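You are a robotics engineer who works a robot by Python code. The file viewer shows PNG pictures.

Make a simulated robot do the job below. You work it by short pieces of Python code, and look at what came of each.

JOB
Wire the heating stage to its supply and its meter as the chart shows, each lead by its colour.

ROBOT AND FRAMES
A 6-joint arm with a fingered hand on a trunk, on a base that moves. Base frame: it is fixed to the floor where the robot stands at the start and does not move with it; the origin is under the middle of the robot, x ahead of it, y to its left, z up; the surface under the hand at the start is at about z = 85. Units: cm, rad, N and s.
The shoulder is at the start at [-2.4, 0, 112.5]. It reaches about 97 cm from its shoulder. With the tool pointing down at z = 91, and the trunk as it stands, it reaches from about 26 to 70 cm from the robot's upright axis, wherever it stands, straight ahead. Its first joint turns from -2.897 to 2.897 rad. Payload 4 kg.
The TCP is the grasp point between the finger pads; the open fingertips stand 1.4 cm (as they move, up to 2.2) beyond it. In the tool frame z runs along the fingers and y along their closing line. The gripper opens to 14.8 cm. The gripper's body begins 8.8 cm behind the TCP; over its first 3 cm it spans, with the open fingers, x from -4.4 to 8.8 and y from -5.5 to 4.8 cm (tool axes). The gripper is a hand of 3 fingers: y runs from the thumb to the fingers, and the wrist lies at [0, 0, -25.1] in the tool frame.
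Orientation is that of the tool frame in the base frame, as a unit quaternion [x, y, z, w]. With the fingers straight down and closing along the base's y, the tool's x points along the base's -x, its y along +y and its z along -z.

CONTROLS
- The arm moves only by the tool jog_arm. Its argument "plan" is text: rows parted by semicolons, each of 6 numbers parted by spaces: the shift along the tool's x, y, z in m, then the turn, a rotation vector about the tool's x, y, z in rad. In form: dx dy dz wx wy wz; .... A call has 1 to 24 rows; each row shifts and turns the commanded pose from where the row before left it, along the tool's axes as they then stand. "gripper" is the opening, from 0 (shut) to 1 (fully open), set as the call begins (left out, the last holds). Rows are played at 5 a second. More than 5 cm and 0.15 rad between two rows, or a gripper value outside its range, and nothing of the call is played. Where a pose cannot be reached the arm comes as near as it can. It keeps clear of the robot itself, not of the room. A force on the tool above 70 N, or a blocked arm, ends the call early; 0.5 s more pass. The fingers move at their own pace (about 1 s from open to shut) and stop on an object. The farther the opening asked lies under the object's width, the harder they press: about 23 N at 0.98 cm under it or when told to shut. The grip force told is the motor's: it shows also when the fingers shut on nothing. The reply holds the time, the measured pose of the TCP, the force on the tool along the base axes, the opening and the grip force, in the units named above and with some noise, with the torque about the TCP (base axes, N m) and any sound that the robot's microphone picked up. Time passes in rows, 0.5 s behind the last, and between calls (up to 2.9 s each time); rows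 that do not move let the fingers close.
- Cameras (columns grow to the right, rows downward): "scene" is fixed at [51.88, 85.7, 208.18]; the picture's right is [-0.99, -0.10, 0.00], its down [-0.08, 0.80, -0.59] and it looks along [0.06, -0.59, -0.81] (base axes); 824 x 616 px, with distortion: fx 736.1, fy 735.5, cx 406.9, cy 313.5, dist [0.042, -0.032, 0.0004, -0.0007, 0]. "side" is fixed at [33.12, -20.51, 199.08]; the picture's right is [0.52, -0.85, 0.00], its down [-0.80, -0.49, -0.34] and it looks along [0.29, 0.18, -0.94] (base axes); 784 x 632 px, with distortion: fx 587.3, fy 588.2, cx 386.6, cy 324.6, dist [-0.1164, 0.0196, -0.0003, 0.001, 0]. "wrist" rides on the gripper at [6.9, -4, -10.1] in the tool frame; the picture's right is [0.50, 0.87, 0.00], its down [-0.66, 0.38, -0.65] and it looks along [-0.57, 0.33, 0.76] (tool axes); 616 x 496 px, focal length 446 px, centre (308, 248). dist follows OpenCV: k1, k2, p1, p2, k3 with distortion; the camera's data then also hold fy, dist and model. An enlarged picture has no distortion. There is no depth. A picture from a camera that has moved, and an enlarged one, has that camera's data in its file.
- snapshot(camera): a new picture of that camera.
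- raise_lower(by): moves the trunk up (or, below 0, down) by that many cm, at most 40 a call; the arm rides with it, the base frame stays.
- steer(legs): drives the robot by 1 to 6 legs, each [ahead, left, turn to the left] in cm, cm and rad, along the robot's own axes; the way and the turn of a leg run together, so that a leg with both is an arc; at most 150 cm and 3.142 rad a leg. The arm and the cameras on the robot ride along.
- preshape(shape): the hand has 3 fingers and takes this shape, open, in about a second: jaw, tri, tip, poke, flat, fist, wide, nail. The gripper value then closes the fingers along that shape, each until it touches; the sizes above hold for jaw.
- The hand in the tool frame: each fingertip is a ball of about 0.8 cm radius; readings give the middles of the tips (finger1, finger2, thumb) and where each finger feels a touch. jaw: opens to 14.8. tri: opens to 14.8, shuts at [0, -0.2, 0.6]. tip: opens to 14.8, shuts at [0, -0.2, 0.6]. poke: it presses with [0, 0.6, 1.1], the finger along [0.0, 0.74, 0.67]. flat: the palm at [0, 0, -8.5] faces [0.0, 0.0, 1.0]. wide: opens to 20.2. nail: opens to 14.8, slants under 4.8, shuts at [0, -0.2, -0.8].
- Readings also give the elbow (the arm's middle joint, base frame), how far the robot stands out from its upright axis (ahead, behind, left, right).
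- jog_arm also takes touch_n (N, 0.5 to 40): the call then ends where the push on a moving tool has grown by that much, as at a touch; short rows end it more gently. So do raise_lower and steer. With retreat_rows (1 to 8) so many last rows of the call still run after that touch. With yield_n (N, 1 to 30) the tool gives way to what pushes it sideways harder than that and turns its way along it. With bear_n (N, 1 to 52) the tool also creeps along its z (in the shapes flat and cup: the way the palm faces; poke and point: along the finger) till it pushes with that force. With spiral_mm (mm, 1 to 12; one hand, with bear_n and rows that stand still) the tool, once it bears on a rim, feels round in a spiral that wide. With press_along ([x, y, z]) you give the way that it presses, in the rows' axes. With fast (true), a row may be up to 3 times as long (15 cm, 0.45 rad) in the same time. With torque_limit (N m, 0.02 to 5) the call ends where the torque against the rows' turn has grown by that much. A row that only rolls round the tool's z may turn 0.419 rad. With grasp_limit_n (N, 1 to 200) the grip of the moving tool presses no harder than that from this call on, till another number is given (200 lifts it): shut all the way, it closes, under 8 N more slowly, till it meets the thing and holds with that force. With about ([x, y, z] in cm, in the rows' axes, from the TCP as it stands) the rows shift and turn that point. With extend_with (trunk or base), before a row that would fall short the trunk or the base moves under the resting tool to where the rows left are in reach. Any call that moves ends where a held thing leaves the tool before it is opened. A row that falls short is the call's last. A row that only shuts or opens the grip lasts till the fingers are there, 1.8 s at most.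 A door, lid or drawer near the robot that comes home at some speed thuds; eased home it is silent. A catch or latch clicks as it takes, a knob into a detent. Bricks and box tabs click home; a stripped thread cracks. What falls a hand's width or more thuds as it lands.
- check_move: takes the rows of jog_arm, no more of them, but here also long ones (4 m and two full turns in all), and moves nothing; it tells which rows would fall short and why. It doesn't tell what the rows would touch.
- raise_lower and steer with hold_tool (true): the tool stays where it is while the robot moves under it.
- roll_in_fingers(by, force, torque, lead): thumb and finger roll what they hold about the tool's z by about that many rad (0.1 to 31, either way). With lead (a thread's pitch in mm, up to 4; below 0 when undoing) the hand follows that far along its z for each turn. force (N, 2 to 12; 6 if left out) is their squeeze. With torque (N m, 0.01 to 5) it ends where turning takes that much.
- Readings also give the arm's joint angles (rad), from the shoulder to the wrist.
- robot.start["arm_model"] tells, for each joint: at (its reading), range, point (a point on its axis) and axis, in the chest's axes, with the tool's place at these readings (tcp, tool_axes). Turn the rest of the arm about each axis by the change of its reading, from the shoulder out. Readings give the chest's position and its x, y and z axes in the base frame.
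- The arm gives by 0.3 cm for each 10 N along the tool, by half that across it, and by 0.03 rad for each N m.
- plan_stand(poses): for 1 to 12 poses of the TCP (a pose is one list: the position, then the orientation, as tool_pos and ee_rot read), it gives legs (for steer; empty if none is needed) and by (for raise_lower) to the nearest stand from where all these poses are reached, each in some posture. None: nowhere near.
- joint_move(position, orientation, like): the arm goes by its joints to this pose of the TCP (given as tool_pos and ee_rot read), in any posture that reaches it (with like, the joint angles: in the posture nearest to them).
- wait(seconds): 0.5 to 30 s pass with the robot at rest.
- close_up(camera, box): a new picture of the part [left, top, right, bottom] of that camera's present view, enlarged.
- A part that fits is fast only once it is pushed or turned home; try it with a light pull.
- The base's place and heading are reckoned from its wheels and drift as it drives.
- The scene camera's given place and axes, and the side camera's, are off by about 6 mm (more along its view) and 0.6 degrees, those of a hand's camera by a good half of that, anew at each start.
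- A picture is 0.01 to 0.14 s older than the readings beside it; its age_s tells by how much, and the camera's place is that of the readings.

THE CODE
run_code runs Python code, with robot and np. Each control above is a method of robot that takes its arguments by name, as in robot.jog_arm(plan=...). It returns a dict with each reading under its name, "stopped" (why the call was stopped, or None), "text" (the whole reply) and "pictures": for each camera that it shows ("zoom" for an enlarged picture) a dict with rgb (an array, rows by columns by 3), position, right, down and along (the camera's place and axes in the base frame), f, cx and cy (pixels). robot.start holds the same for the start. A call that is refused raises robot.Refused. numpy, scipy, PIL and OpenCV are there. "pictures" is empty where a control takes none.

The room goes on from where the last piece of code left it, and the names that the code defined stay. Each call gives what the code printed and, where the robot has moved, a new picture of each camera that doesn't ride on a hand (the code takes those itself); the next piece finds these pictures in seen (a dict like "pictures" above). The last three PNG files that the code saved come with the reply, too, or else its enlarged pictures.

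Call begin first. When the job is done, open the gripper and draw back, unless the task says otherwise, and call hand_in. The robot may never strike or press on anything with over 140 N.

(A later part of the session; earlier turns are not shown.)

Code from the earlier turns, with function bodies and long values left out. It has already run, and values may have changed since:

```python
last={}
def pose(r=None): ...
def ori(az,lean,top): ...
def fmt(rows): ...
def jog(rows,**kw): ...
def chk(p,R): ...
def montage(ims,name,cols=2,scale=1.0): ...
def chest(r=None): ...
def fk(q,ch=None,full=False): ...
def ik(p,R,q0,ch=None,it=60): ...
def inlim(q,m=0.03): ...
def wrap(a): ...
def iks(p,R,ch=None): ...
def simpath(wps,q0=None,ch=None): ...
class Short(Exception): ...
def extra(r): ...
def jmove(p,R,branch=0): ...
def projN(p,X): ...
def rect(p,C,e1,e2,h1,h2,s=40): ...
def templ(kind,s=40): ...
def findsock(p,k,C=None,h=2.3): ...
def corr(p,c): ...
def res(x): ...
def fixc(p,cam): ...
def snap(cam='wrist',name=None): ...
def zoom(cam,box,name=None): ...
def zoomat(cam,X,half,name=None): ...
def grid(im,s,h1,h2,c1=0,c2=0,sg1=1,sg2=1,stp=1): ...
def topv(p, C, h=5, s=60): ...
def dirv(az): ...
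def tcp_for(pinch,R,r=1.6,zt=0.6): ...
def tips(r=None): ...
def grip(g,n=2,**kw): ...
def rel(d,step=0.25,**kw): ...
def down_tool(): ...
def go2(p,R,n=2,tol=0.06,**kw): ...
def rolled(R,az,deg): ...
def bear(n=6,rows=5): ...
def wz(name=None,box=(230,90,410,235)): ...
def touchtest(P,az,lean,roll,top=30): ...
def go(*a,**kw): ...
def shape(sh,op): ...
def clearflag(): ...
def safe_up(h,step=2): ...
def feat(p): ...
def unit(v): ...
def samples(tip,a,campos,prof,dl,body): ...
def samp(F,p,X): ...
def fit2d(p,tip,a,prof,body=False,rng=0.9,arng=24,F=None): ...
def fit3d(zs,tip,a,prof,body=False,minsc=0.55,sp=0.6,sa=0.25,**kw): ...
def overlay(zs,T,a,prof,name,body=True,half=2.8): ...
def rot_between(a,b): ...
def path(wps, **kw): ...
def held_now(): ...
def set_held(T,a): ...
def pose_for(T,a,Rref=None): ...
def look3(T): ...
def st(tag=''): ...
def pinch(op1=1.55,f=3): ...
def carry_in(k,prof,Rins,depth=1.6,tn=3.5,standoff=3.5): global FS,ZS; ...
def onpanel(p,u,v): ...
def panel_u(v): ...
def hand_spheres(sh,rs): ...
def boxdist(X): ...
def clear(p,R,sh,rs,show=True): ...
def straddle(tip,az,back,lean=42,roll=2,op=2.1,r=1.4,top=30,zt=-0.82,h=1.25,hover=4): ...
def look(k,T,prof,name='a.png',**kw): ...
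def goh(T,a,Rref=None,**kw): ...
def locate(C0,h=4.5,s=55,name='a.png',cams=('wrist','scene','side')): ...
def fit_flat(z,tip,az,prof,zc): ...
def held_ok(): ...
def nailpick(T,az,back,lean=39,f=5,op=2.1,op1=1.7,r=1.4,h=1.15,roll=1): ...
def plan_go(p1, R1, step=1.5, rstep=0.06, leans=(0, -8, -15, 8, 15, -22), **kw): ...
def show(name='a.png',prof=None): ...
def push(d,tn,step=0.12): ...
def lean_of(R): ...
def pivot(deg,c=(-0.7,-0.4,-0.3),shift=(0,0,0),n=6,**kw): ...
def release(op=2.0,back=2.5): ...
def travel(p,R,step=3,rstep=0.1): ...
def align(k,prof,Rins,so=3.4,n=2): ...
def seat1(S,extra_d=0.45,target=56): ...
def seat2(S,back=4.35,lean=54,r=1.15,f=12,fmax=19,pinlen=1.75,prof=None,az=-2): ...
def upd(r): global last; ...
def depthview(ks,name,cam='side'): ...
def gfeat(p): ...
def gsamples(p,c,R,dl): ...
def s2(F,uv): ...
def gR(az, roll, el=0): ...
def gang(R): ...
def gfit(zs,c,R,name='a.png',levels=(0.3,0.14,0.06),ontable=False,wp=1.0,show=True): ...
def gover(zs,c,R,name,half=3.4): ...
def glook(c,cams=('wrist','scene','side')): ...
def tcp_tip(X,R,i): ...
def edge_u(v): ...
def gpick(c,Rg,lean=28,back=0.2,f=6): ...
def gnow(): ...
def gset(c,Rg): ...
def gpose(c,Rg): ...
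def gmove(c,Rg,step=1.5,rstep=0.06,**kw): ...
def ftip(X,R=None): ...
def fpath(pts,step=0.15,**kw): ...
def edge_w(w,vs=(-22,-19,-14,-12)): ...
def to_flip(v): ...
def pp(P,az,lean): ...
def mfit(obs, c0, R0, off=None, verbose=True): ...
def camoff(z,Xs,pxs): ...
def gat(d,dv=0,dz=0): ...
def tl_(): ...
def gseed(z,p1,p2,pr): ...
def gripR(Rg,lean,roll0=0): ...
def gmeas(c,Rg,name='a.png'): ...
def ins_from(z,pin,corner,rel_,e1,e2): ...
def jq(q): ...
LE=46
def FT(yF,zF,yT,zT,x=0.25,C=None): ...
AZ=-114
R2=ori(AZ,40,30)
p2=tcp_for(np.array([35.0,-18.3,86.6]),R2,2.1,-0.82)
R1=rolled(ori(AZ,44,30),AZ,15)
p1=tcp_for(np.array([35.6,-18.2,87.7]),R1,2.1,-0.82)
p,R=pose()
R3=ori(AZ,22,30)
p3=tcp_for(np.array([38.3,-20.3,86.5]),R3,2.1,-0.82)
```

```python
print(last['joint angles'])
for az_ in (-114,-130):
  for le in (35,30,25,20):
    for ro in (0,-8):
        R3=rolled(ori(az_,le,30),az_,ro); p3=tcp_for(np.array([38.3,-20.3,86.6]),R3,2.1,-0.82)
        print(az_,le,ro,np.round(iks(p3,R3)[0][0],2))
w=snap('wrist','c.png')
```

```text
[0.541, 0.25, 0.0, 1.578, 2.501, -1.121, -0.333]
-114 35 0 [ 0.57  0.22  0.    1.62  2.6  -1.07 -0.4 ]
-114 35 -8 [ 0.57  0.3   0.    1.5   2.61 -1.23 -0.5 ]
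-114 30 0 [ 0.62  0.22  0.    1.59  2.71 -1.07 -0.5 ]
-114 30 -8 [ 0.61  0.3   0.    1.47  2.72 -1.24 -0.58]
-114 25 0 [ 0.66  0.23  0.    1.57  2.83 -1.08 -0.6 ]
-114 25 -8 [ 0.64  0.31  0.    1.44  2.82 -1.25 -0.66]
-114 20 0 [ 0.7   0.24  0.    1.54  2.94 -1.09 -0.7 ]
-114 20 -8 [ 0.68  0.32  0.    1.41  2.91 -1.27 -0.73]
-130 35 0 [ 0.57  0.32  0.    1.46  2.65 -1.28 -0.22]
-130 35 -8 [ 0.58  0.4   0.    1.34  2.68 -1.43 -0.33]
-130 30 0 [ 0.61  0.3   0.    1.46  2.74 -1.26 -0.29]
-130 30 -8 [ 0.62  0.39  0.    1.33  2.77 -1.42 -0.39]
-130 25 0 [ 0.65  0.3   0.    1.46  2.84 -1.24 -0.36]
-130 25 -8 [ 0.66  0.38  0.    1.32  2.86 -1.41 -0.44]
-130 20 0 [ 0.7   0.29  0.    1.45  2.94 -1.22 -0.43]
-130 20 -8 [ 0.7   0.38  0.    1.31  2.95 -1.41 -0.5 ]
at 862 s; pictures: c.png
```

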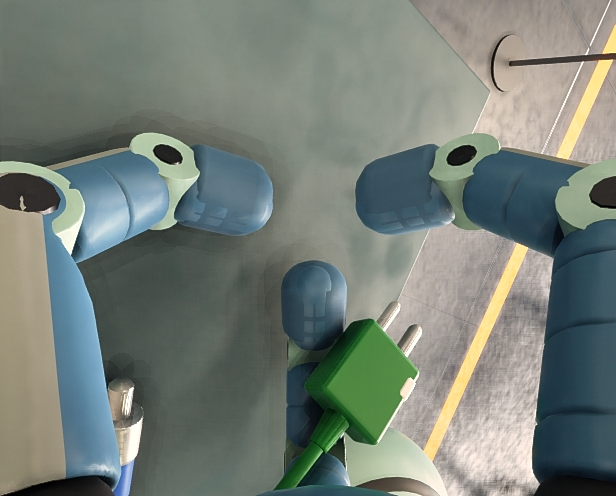

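```python
R3=ori(AZ,28,30); F0=np.array([37.0,-19.8,86.6])
def f2pose(F,R,r,zt): return F-R@np.array([-0.866*r,0.5*r,zt])
go(f2pose(F0,R3,2.15,-0.8),R3,0.3,0.04)
for op,r,zt in [(4.4,3.03,-0.8),(6,3.75,-0.13),(7.5,4.5,0.55)]:
    go(f2pose(F0,R3,r,zt),R3,0.3,0.04,quiet=True); grip(op/14.8,2); print(tips()[1])
w=snap('wrist','c.png')
```

```text
go err 0.12 cm 0.005 rad p [ 38.24 -21.72  86.47] q [ 0.63  0.24  0.    1.55  2.76 -1.08 -0.55] F [-0.06  0.19 -0.7 ] []
grip 4.63 0.0 [[2.6, 1.46, -0.82], [-2.59, 1.56, -0.8], [0.05, -3.0, -0.81]] F [-0.21 -0.26 -0.49] []
[ 36.92 -19.82  86.77]
grip 5.97 0.0 [[3.36, 2.02, -0.15], [-3.31, 1.99, -0.1], [0.03, -3.85, -0.1]] F [-0.14 -0.1  -0.04] []
[ 36.78 -19.67  86.54]
grip 7.53 0.0 [[3.96, 2.28, 0.62], [-4.02, 2.25, 0.64], [-0.02, -4.47, 0.54]] F [-0.01 -0.27  0.05] []
[ 37.12 -19.67  86.42]
at 870 s; pictures: scene, side, c.png
```

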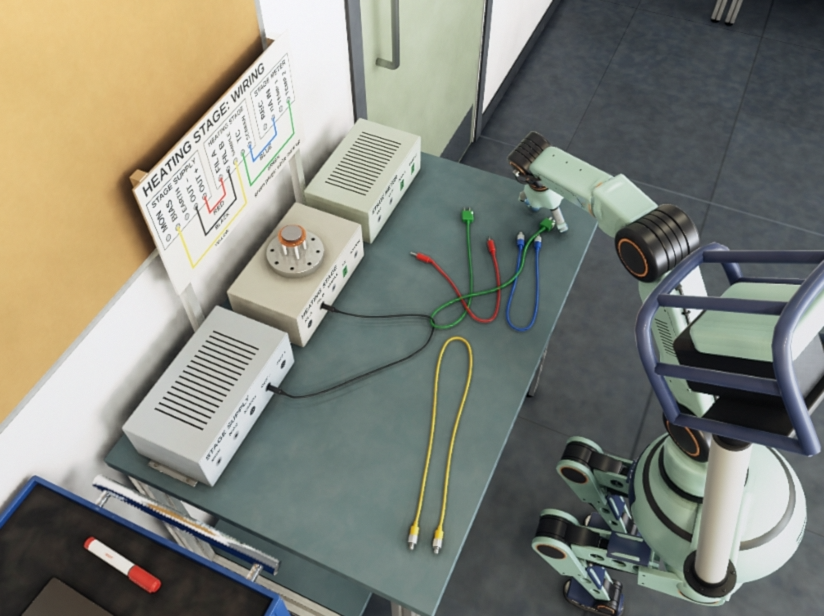

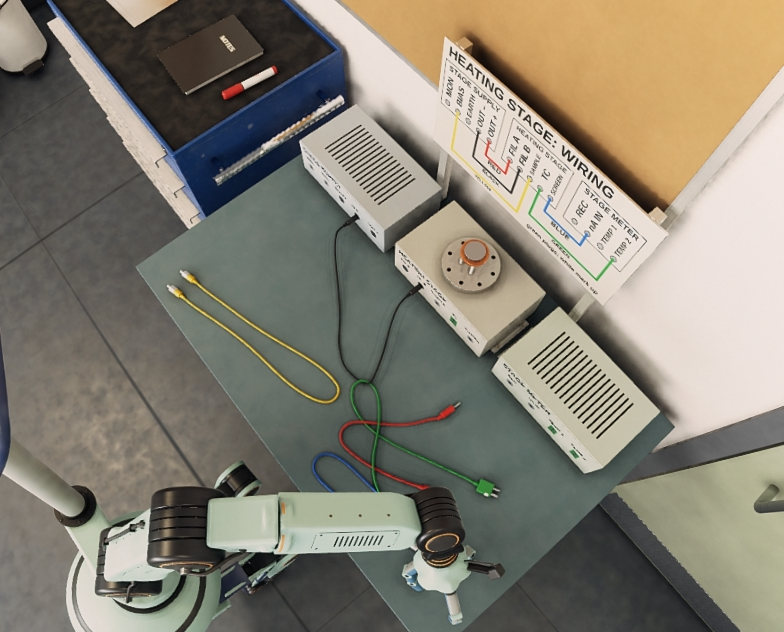

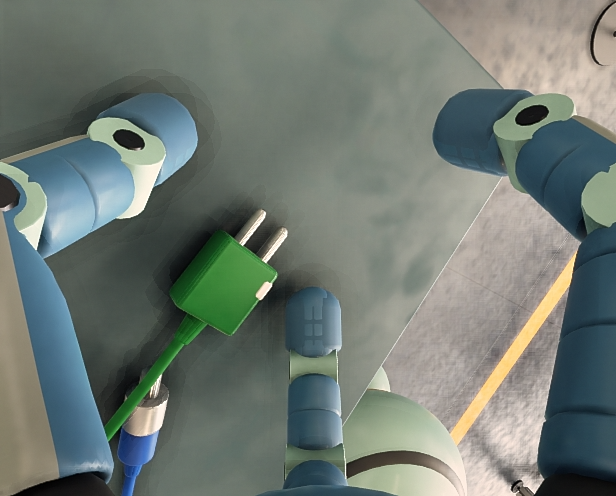

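```python
c,Rg=gseed(w,(263,212),(285,230),(177,342))
zs=glook(c,('wrist','scene')); GC,GRg,sc=gfit(zs,c,Rg,'a.png',levels=(0.14,0.06),ontable=True)
print(np.round(c,2))
```

```text
seed [ 40.31 -19.26  85.6 ] -101.35350941835674 5.413670659856247
gfit c [ 40.32 -19.35  85.69] az -105.0 roll 1.9 el -4.9 scores [0.5  0.48 0.54 0.45]
[ 40.31 -19.26  85.6 ]
at 870 s; pictures: a.png
```

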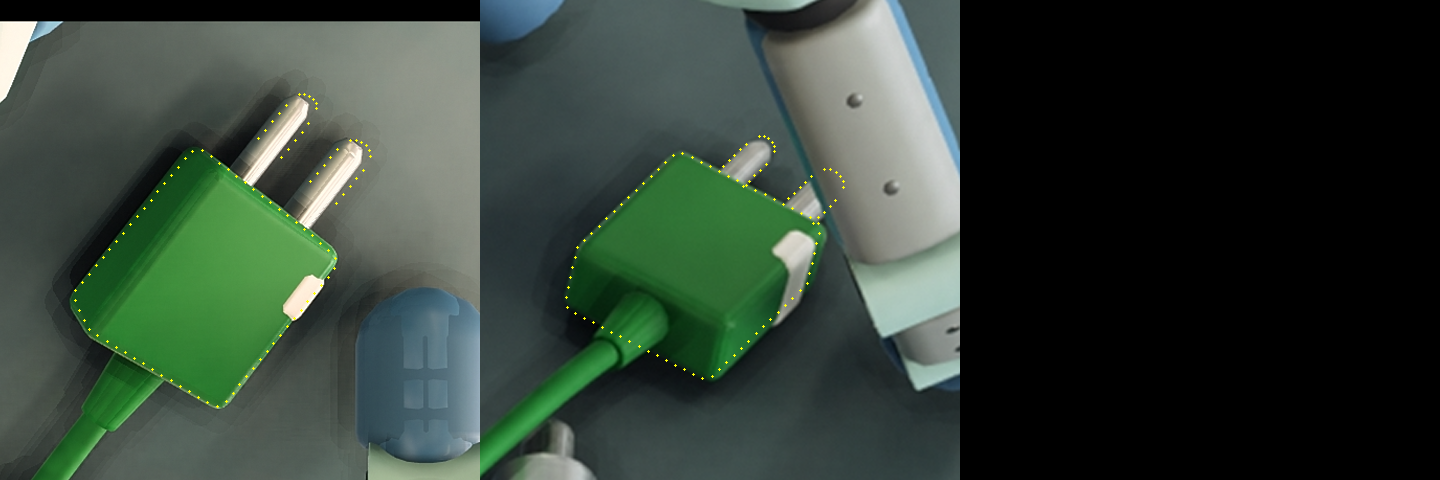

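```python
GC=np.array([40.33,-19.3,85.6]); GRg=gR(-104,0)
p,R=pose(); go(p+[0,0,3.5],R,0.8,0.04)
grip(3.6/14.8,2)
straddle(GC,-104,0.2,lean=36,roll=1,op=3.6,r=2.1,h=1.1,hover=3)
grip(2.9/14.8,1); grip(1.9/14.8,3); gset(GC,GRg); print(tips())
p,R=pose(); go(p+[0,0,2],R,0.4,0.04); print(last['opening'],last['finger_force'],tl_())
z=zoomat('wrist',gnow()[0],3.5,'a.png')
```

```text
go err 0.15 cm 0.000 rad p [ 39.91 -22.9   91.7 ] q [ 0.65  0.27  0.    1.36  2.78 -1.24 -0.62] F [ 0.25 -0.44 -0.8 ] []
grip 3.64 0.1 [[2.24, 1.24, -0.82], [-2.2, 1.29, -0.83], [0.03, -2.61, -0.77]] F [ 0.13 -0.28  0.04] []
clear box 24.71 cam table -0.12 f20
go2 err [0.19 0.05 0.02] ang 0.007 F [ 1.14 -0.25  0.5 ] []
STOP stopped in row 11: the force on the tool changed by as much as was asked; the commanded pose now lies on the row's line, as far along as the tool got
[[ 39.82 -22.06   3.18]
 [ 38.43 -18.53   0.89]
 [ 42.74 -19.47   0.99]] ['touch: [-, [-4.46, 2.11, -0.91], -]']
grip 2.78 1.8 [[1.44, 0.87, -1.09], [-1.77, 1.19, -0.96], [0.01, -2.22, -0.85]] F [-0.09 -0.14  0.16] ['touch: [-, [-1.54, 0.48, -0.36], [-0.34, -1.72, -0.45]]']
grip 2.6 6.1 [[1.34, 0.73, -1.09], [-1.77, 1.19, -0.96], [0.11, -2.1, -0.78]] F [-0.04  0.2   0.34] ['touch: [-, [-1.48, 0.65, -0.46], [-0.44, -1.57, -0.43]]']
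[[ 40.06 -21.11  87.79]
 [ 38.67 -18.79  86.19]
 [ 42.32 -19.8   86.12]]
go err 0.25 cm 0.000 rad p [ 40.15 -20.49  88.25] q [ 0.54  0.18  0.    1.64  2.57 -0.99 -0.49] F [0.16 0.16 0.6 ] ['touch: [-, [-1.47, 0.6, -0.55], [-0.36, -1.61, -0.52]]']
2.45 6.0 ['touch: [-, [-1.47, 0.6, -0.55], [-0.36, -1.61, -0.52]]']
at 881 s; pictures: scene, side, a.png
```

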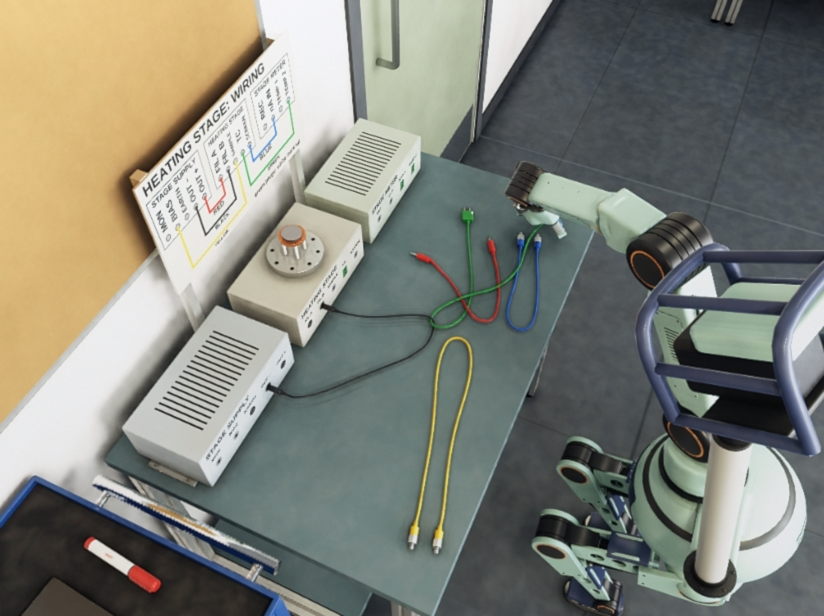

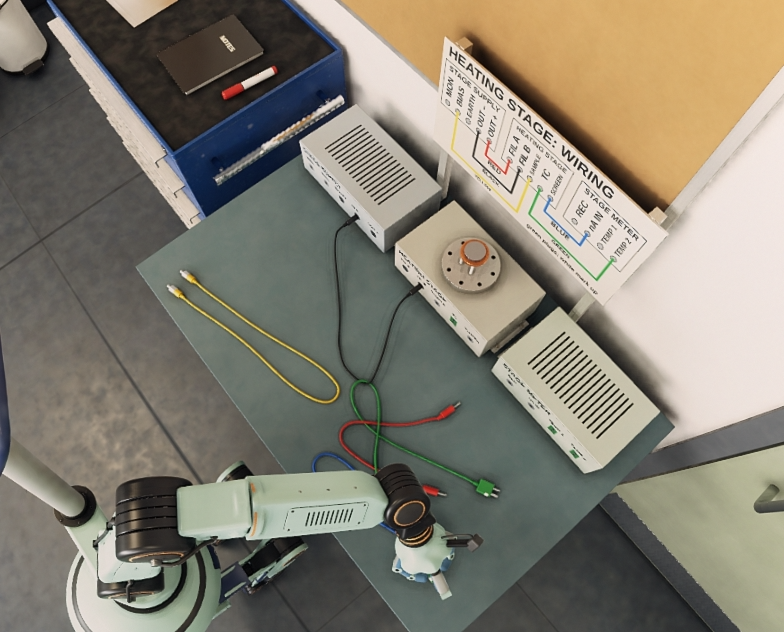

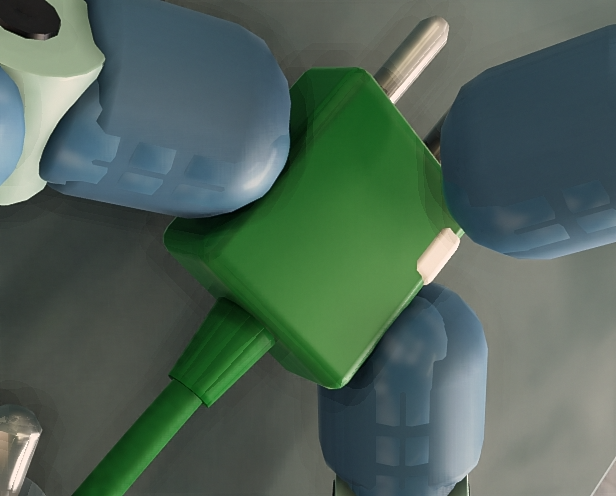

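```python
wps=[gpose(np.array([38,-18.5,91.5]),gR(-106,0)),gpose(np.array([25.5,-13.5,89.5]),gR(-122,0)),gpose(np.array([31.2,-16.6,88.]),gR(-111,0)),gpose(np.array([31.25,-16.3,86.5]),gR(-111,0))]
ok,qs=simpath(wps); print(ok,np.round(qs.min(0),2),np.round(qs.max(0),2)); assert ok
path([(p,R,1.2,0.06) for p,R in wps[:2]]); path([(p,R,0.8,0.06) for p,R in wps[2:]])
p,R=wps[-1]; go(p+[0,0,-1.3],R,0.15,0.04,touch_n=2.5)
p,R=pose(); go(p+[0,0,0.1],R,0.1,0.04)
t=tips(); print(t,(t[1]+t[2])/2,tl_())
z=zoomat('wrist',gnow()[0],3.5,'a.png')
```

```text
True [ 0.54 -0.12  0.    1.64  2.53 -1.09 -0.52] [ 0.6   0.18  0.    2.01  2.59 -0.94 -0.26]
STOP stopped in row 8: the force on the tool changed by as much as was asked; the commanded pose now lies on the row's line, as far along as the tool got
go err 0.24 cm 0.004 rad p [ 30.96 -17.5   85.85] q [ 0.57  0.02  0.    1.95  2.52 -0.93 -0.33] F [-0.6 -0.1  0.5] ['touch: [-, [-1.56, 0.61, -0.73], [-0.5, -1.61, -0.37]]', "stopped in row 8: the force on the tool changed by as much as was asked; the commanded pose now lies on the row's line, as far along as the tool got"]
go err 0.13 cm 0.000 rad p [ 31.05 -17.53  86.04] q [ 0.57  0.02  0.    1.95  2.52 -0.93 -0.33] F [-0.38  0.19 -0.1 ] ['touch: [-, [-1.39, 0.59, -0.69], [-0.41, -1.54, -0.49]]']
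[[ 30.84 -18.04  87.82]
 [ 29.79 -15.62  86.06]
 [ 33.3  -16.9   86.07]] [ 31.55 -16.26  86.07] ['touch: [-, [-1.39, 0.59, -0.69], [-0.41, -1.54, -0.49]]']
at 891 s; pictures: scene, side, a.png
```

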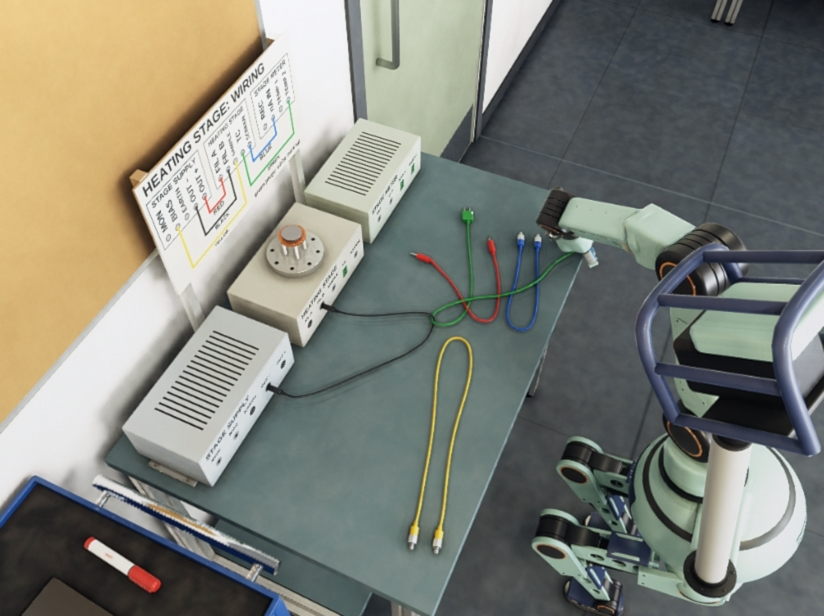

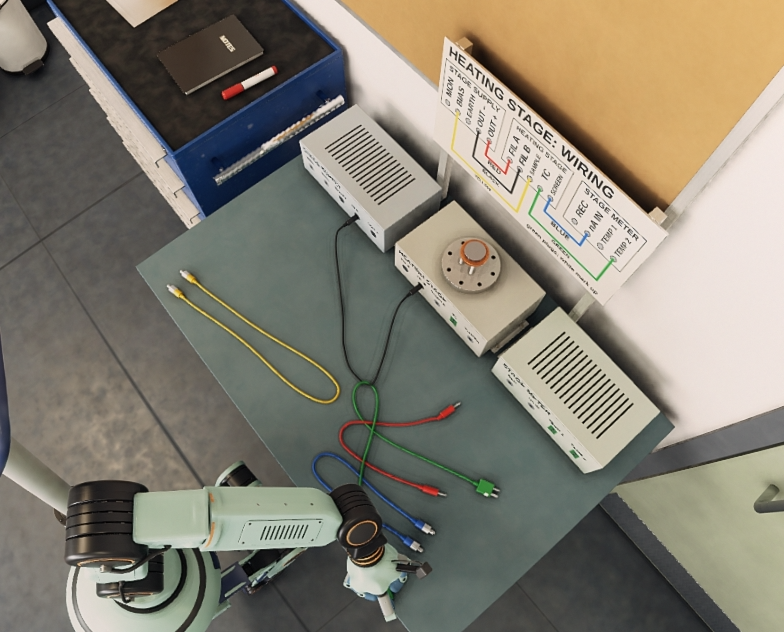

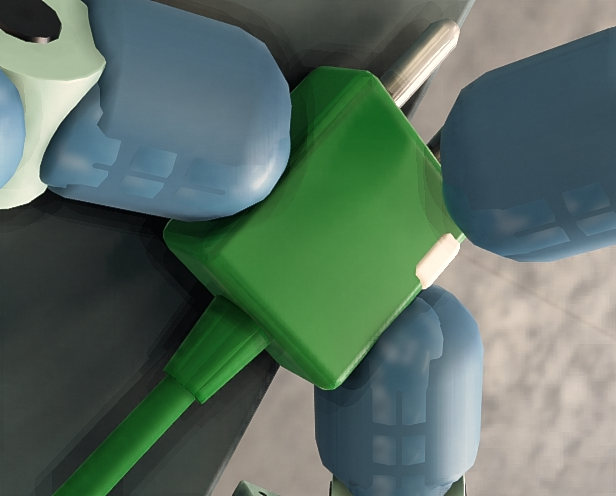

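```python
c,Rg=ins_from(z,(452,27),(331,387),(182,387),(475,0),(211,494))
grip(3.3/14.8,4)
z=zoomat('wrist',c,3.5,'a.png')
```

```text
c [  31.24  -16.56 -106.82] edge 30.41 inside 0.82 [ 0.   -0.07 -0.01  0.05  0.    0.02]
grip 3.22 0.1 [[2.14, 1.2, -0.77], [-2.15, 1.18, -0.77], [0.01, -2.41, -0.82]] F [-0.19 -0.01  0.22] []
at 892 s; pictures: scene, side, a.png
```

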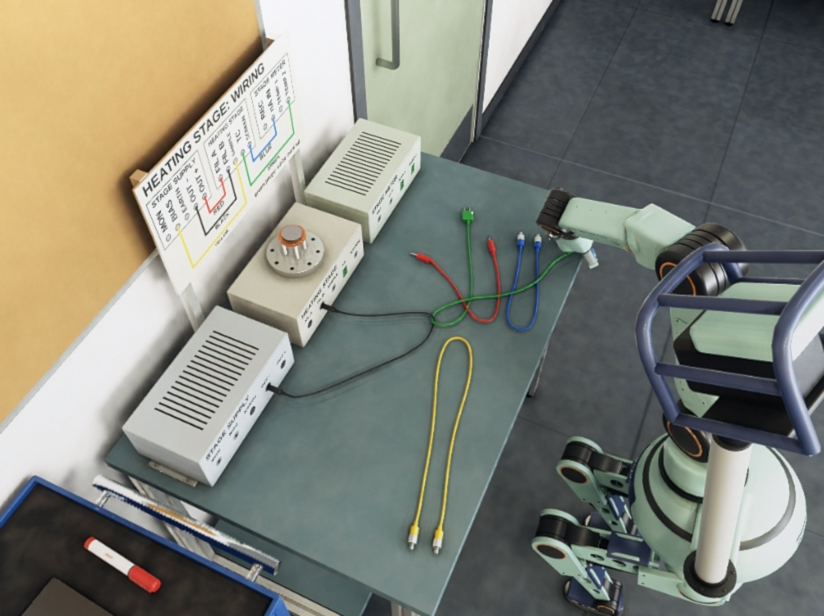

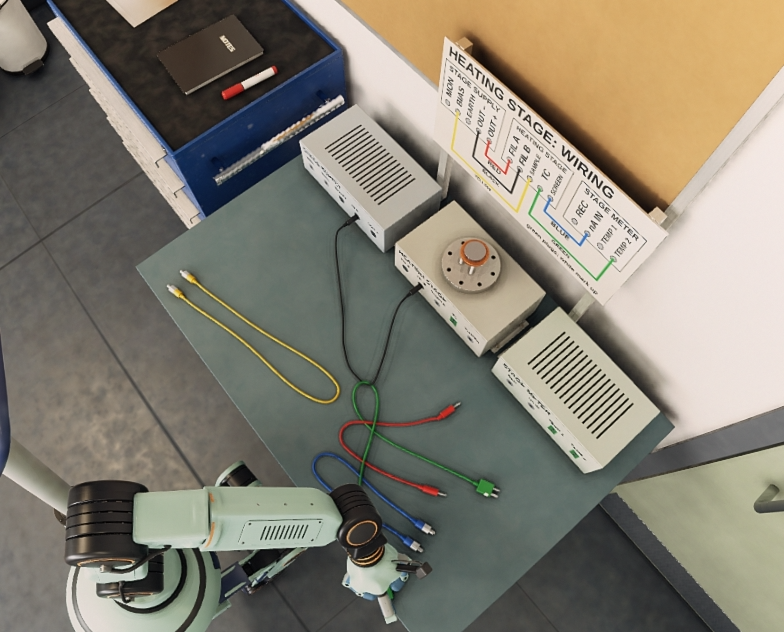

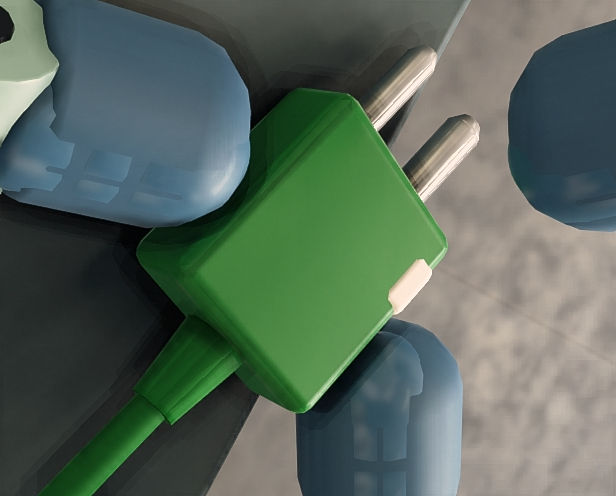

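```python
GC,GRg=ins_from(z,(430,53),(303,410),(151,408),(470,0),(205,494))
AZ=gang(GRg)[0]; gx=dirv(AZ); gy=np.array([gx[1],-gx[0],0.])
p,R=pose(); go(p+[0,0,0.5],R,0.2,0.03,quiet=True); grip(4.4/14.8,2)
p0,R0,_=FT(2.55,86.3,-2.55,86.4,x=0.0)
pA,RA,op=FT(2.35,84.15,-2.4,86.3,x=0.15)
path([(p0,R0,0.3,0.04),(pA,RA,0.25,0.04)]); print(tips(),tl_())
go(pA+[1.0,0,0],RA,0.08,0.03,touch_n=2.0); t=tips(); print(t,tl_(),[np.round([(x-GC)@gx,(x-GC)@gy,x[2]-85],2) for x in t])
zs=glook(GC,('wrist','side')); montage(zs,'b.png',cols=2,scale=0.8)
```

```text
c [  31.35  -16.45 -108.18] edge 30.43 inside 0.92 [ 0.   -0.08  0.    0.07 -0.    0.02]
grip 4.66 0.2 [[2.57, 1.51, -0.87], [-2.58, 1.5, -0.83], [0.05, -2.99, -0.79]] F [-0.03 -0.1   0.09] []
[[ 29.13 -19.    88.16]
 [ 29.15 -15.78  84.13]
 [ 33.63 -17.31  86.29]] []
STOP stopped in row 11: the force on the tool changed by as much as was asked; the commanded pose now lies on the row's line, as far along as the tool got
go err 0.29 cm 0.004 rad p [ 31.44 -18.26  85.85] q [ 0.52 -0.09  0.    2.24  1.9  -0.65  0.5 ] F [-1.93  0.73 -0.1 ] ['touch: [-, [-2.63, 0.89, -0.62], -]', "stopped in row 11: the force on the tool changed by as much as was asked; the commanded pose now lies on the row's line, as far along as the tool got"]
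[[ 29.9  -19.26  88.35]
 [ 29.87 -16.    84.33]
 [ 34.4  -17.58  86.47]] ['touch: [-, [-2.63, 0.89, -0.62], -]'] [array([3.12, 0.5 , 3.35]), array([ 0.03,  1.54, -0.67]), array([ 0.12, -3.25,  1.47])]
at 901 s; pictures: scene, side, b.png
```

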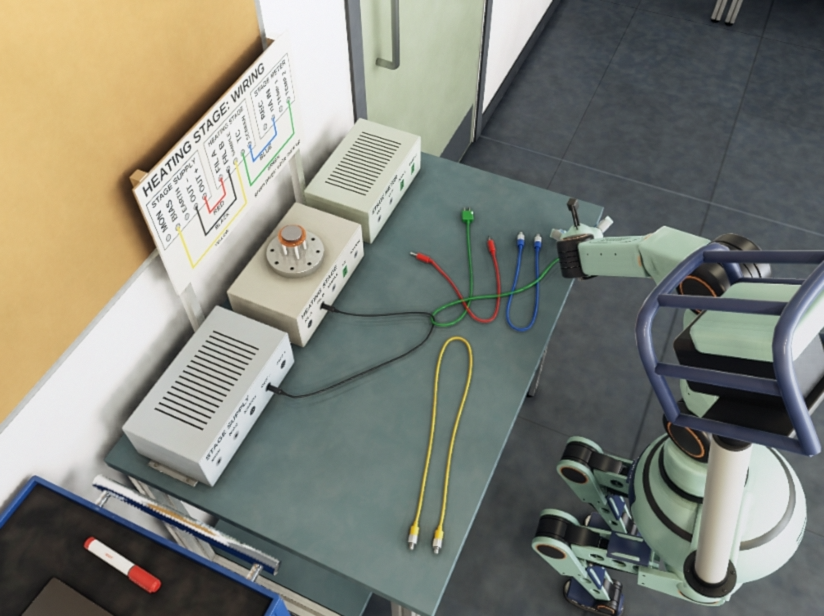

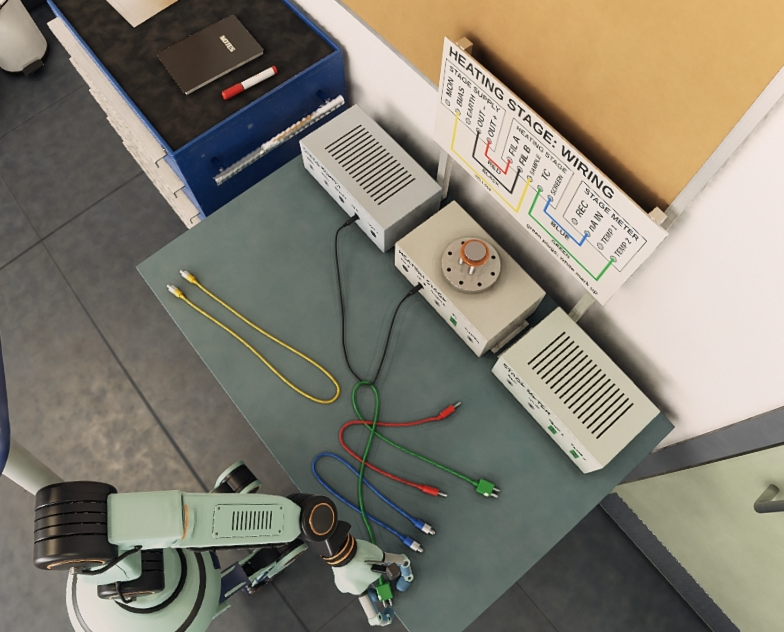

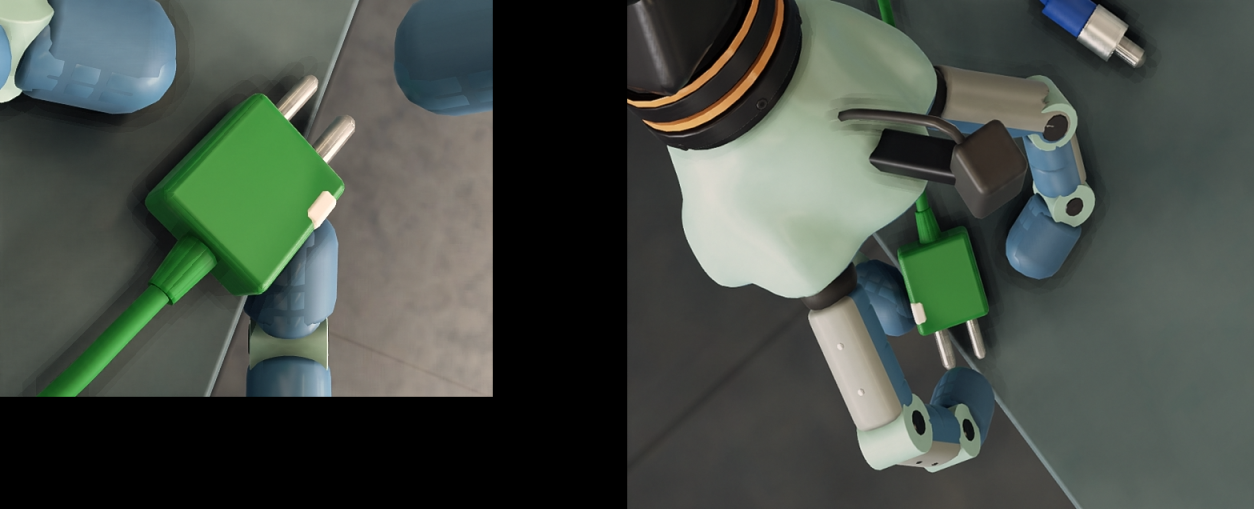

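```python
def rel_t(): return [np.round([(x-GC)@gx,(x-GC)@gy,x[2]-85],2) for x in tips()]
p,R,op=FT(1.55,84.35,-2.0,86.05,x=0.1); print(op)
# half way first, so that the outer finger stays under the plug
for yT in (-2.6,-2.0):
    p,R,op=FT(1.55,84.35,yT,86.05,x=0.1)
    go(p,R,0.12,0.03,quiet=True); grip(op/14.8,2); print(op,rel_t())
zs=glook(GC,('wrist','side')); montage(zs,'b.png',cols=2,scale=0.8)
```

```text
3.0629920833784183
grip 3.42 0.0 [[2.18, 1.32, -0.76], [-2.27, 1.45, -0.69], [0.0, -2.65, -0.76]] F [-1.46  0.15 -0.33] ['touch: [-, [-2.14, 0.75, -0.77], -]']
3.5953622821823954 [array([2.71, 0.58, 2.74]), array([ 0.12,  1.7 , -0.71]), array([-0.01, -2.64,  1.06])]
grip 2.9 0.1 [[1.96, 1.15, -0.77], [-2.06, 1.2, -0.68], [0.04, -2.39, -0.87]] F [-1.18  0.03 -0.05] ['touch: [-, [-1.98, 0.57, -0.49], -]']
3.0629920833784183 [array([2.45, 0.83, 2.35]), array([ 0.12,  1.6 , -0.83]), array([-0.02, -2.09,  1.09])]
at 906 s; pictures: scene, side, b.png
```

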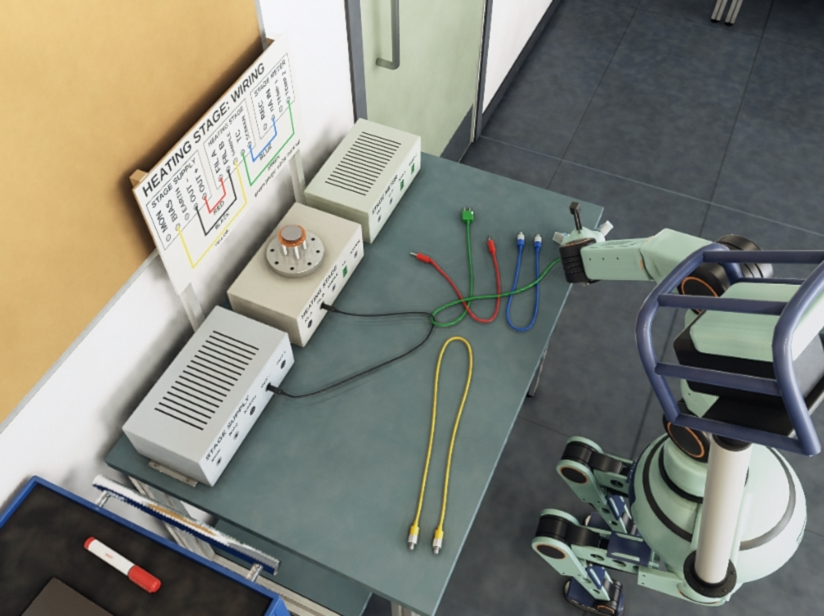

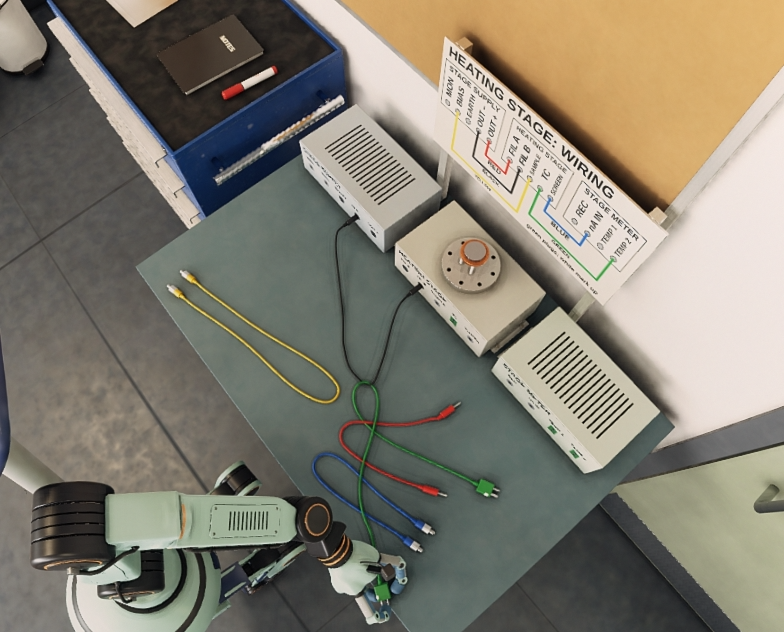

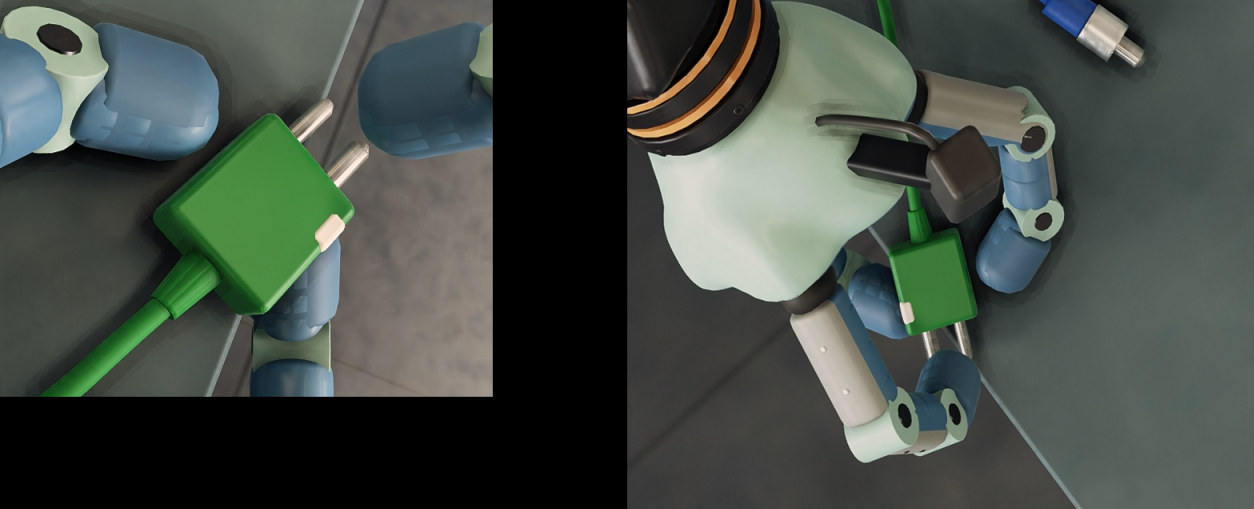

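```python
def f2move(pts,step=0.12,x=0.1):
    p,R=pose(); off=p-tips()[1]
    wp=[]
    for y,z in pts:
        X=GC+gx*x+gy*y; X[2]=85+z; wp.append((X+off,R,step,0.03))
    path(wp); print(rel_t(),tl_())
f2move([(1.55,-0.1),(1.45,0.4)])
zs=glook(GC,('wrist','side')); montage(zs,'b.png',cols=2,scale=0.8)
```

```text
[array([2.55, 0.91, 3.45]), array([0.17, 1.48, 0.68]), array([ 0.14, -2.05,  2.14])] ['touch: [-, [-2.21, 0.58, -0.36], -]']
at 909 s; pictures: scene, side, b.png
```

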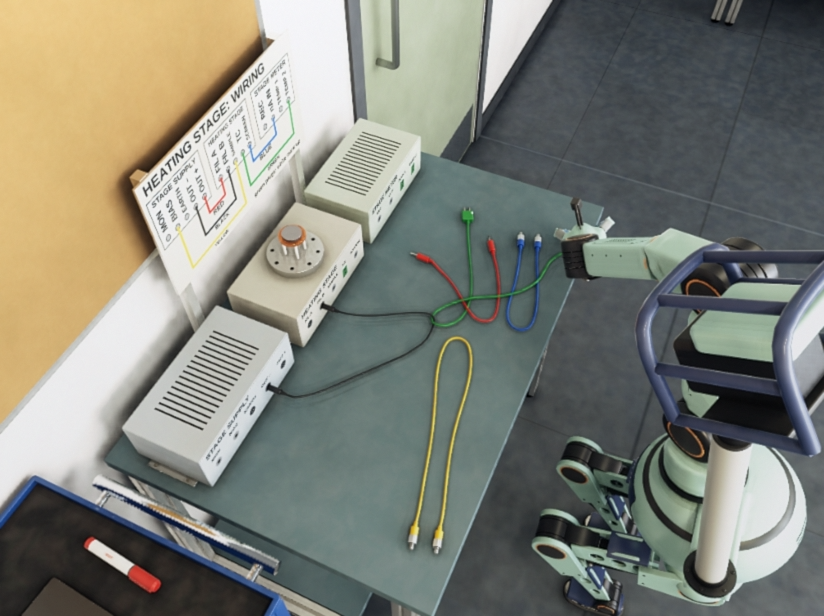

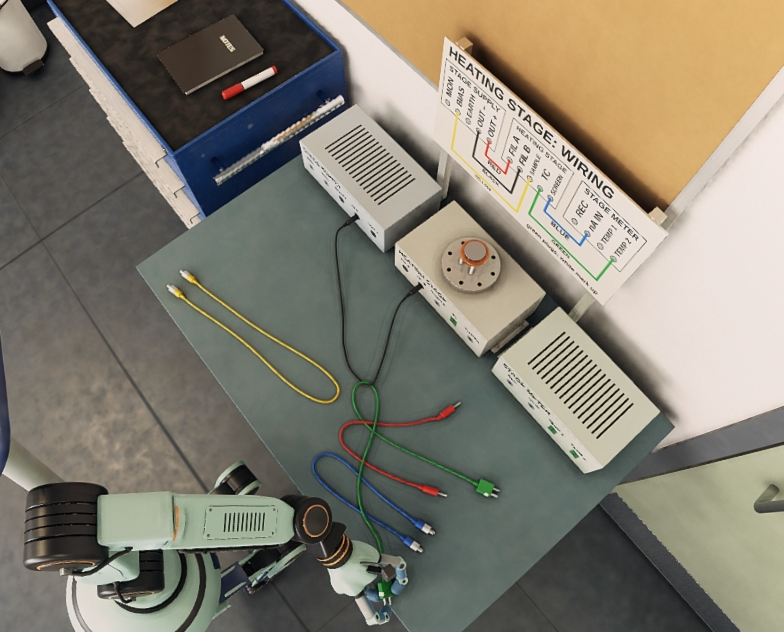

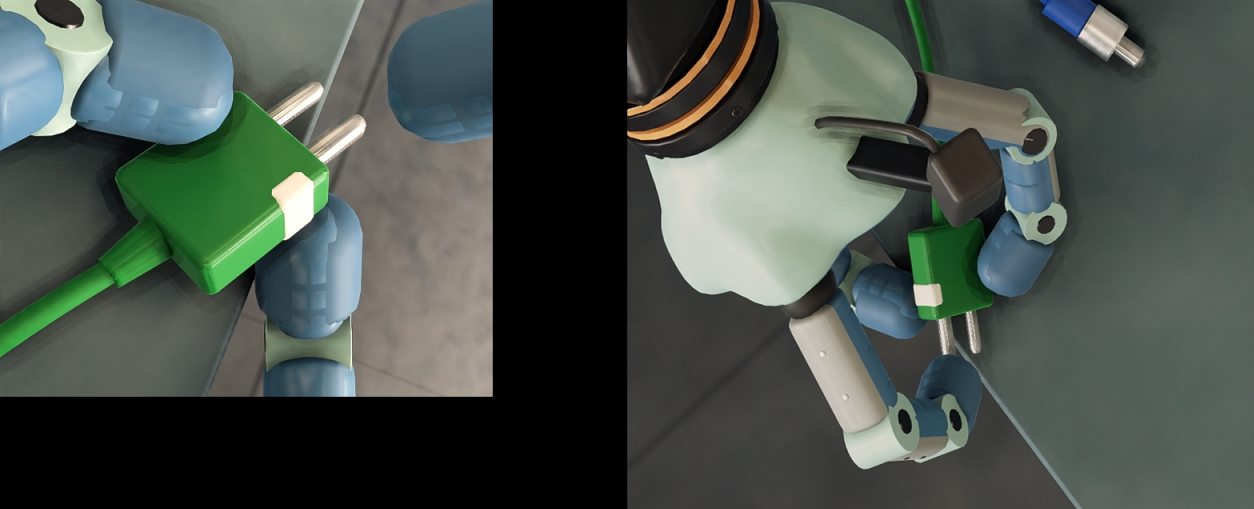

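```python
c,Rg,sc=gfit(zs,GC+[0.3,-0.1,0.55],gR(-116,35,0),'a.png',ontable=True)
piv=c+Rg@np.array([0,-1.2,0.6]); print(piv,np.round([(piv-GC)@gx,(piv-GC)@gy],2), Rg.T@(tips()[1]-c))
```

```text
gfit c [ 31.92 -16.23  86.4 ] az -121.6 roll 33.3 el -8.8 scores [0.43 0.23 0.33 0.45]
[ 32.58 -16.44  85.25] [-0.4  -1.17] [1.09 1.18 1.44]
at 909 s; pictures: a.png
```

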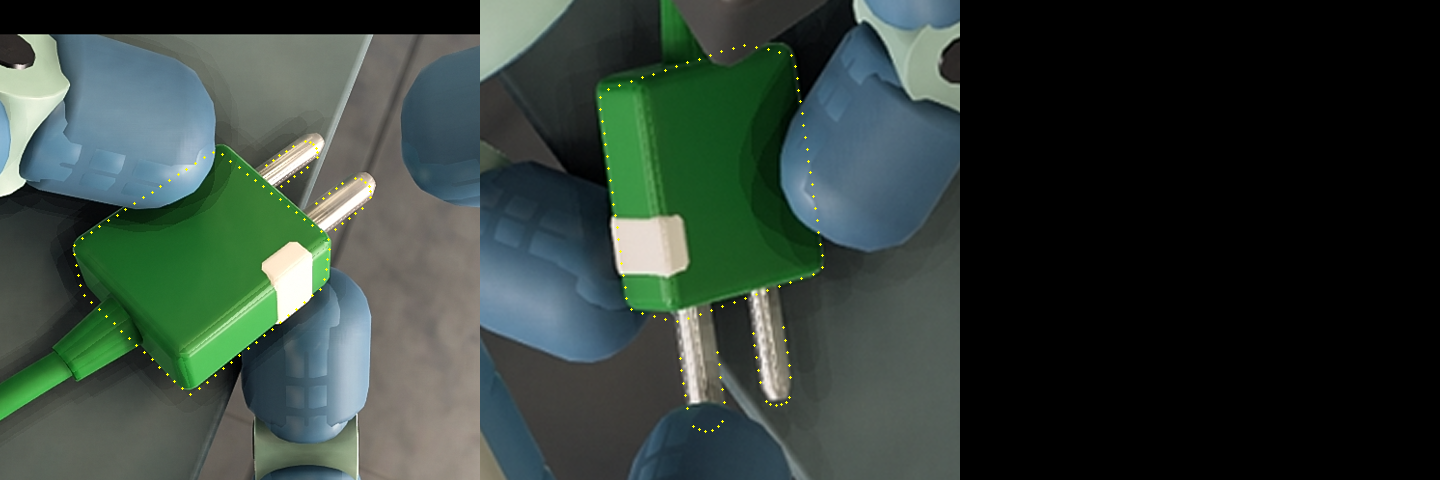

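```python
PV=np.array([32.5,-16.48,85.0]); ax=dirv(-119); ay=np.array([ax[1],-ax[0],0.])
p,R=pose(); f2=R.T@(tips()[1]-p); f2=np.array([-2.0,1.17,-0.78])
def arc(pts,step=0.12):
    wp=[]
    for a,h,x,ro in pts:
        R=rolled(ori(AZ,LE,30),AZ,ro); X=PV+ay*a+ax*x+[0,0,h]; wp.append((X-R@f2,R,step,0.03))
    path(wp); d=tips()[1]-PV; print(np.round([d@ay,d[2],d@ax],2),tl_())
arc([(2.2,0.95,0.75,21),(1.8,1.45,0.5,16),(1.35,1.85,0.35,12)])
zs=glook(GC+[1,0,0.5],('wrist','side')); montage(zs,'b.png',cols=2,scale=0.8)
```

```text
[1.29 1.95 0.33] []
at 913 s; pictures: scene, side, b.png
```

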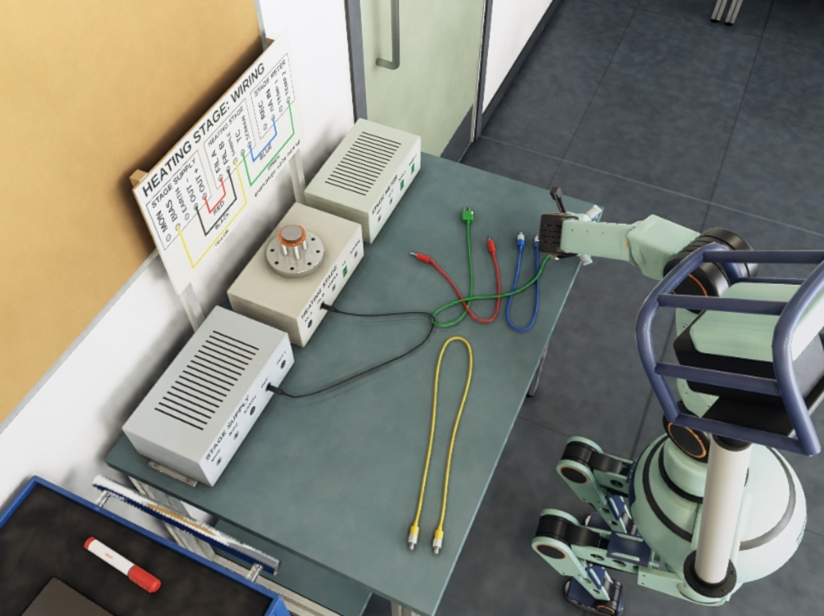

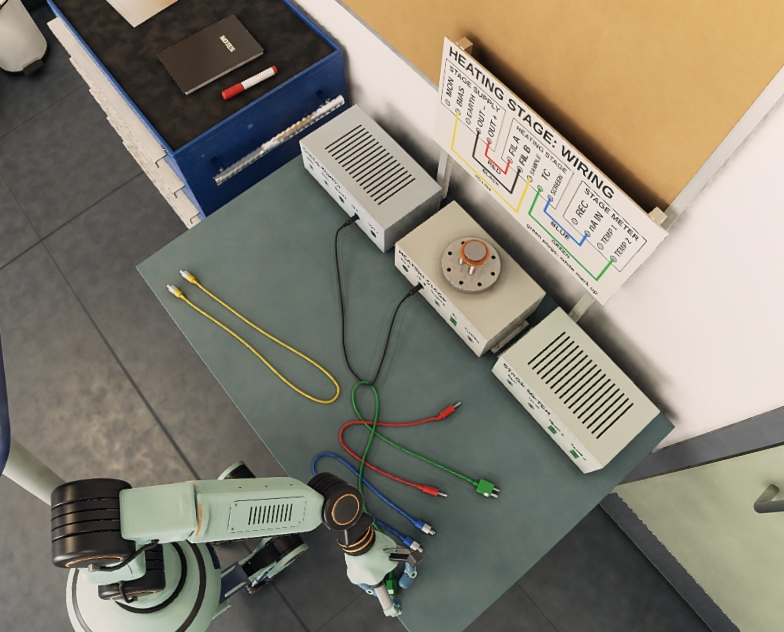

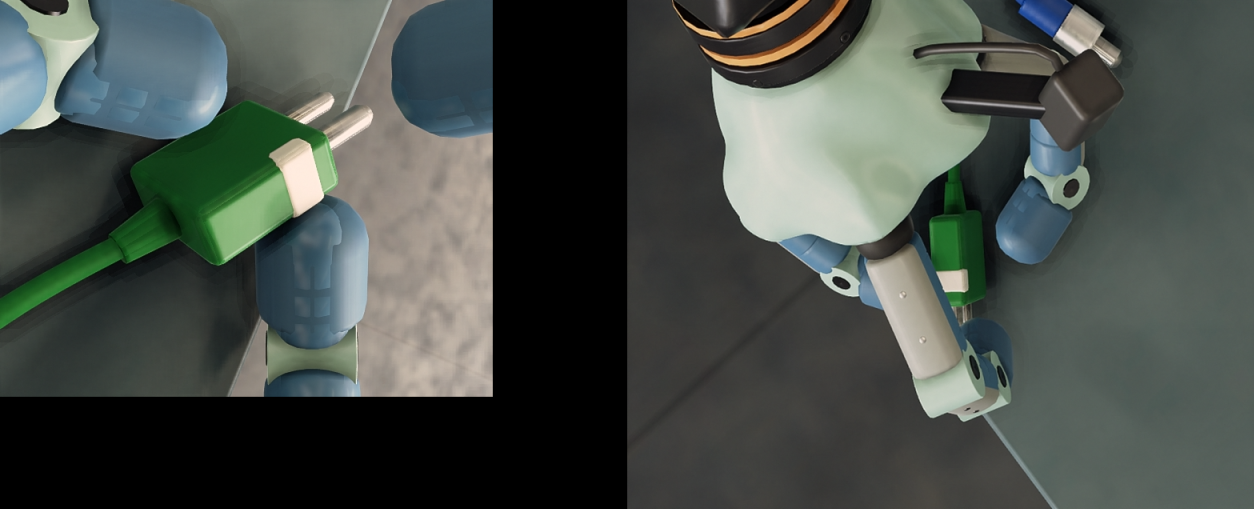

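```python
arc([(1.0,1.9,0.25,9),(0.55,1.9,0.2,7)],step=0.1)
zs1=glook(GC+[1.5,-0.3,0.6],('wrist','side'))
arc([(1.05,1.9,0.2,7)],step=0.1)
zs=glook(GC+[1.5,-0.3,0.6],('wrist','side')); montage(zs1+zs,'b.png',cols=2,scale=0.8)
```

```text
[0.62 1.85 0.11] []
[1.18 1.89 0.32] []
at 917 s; pictures: scene, side, b.png
```

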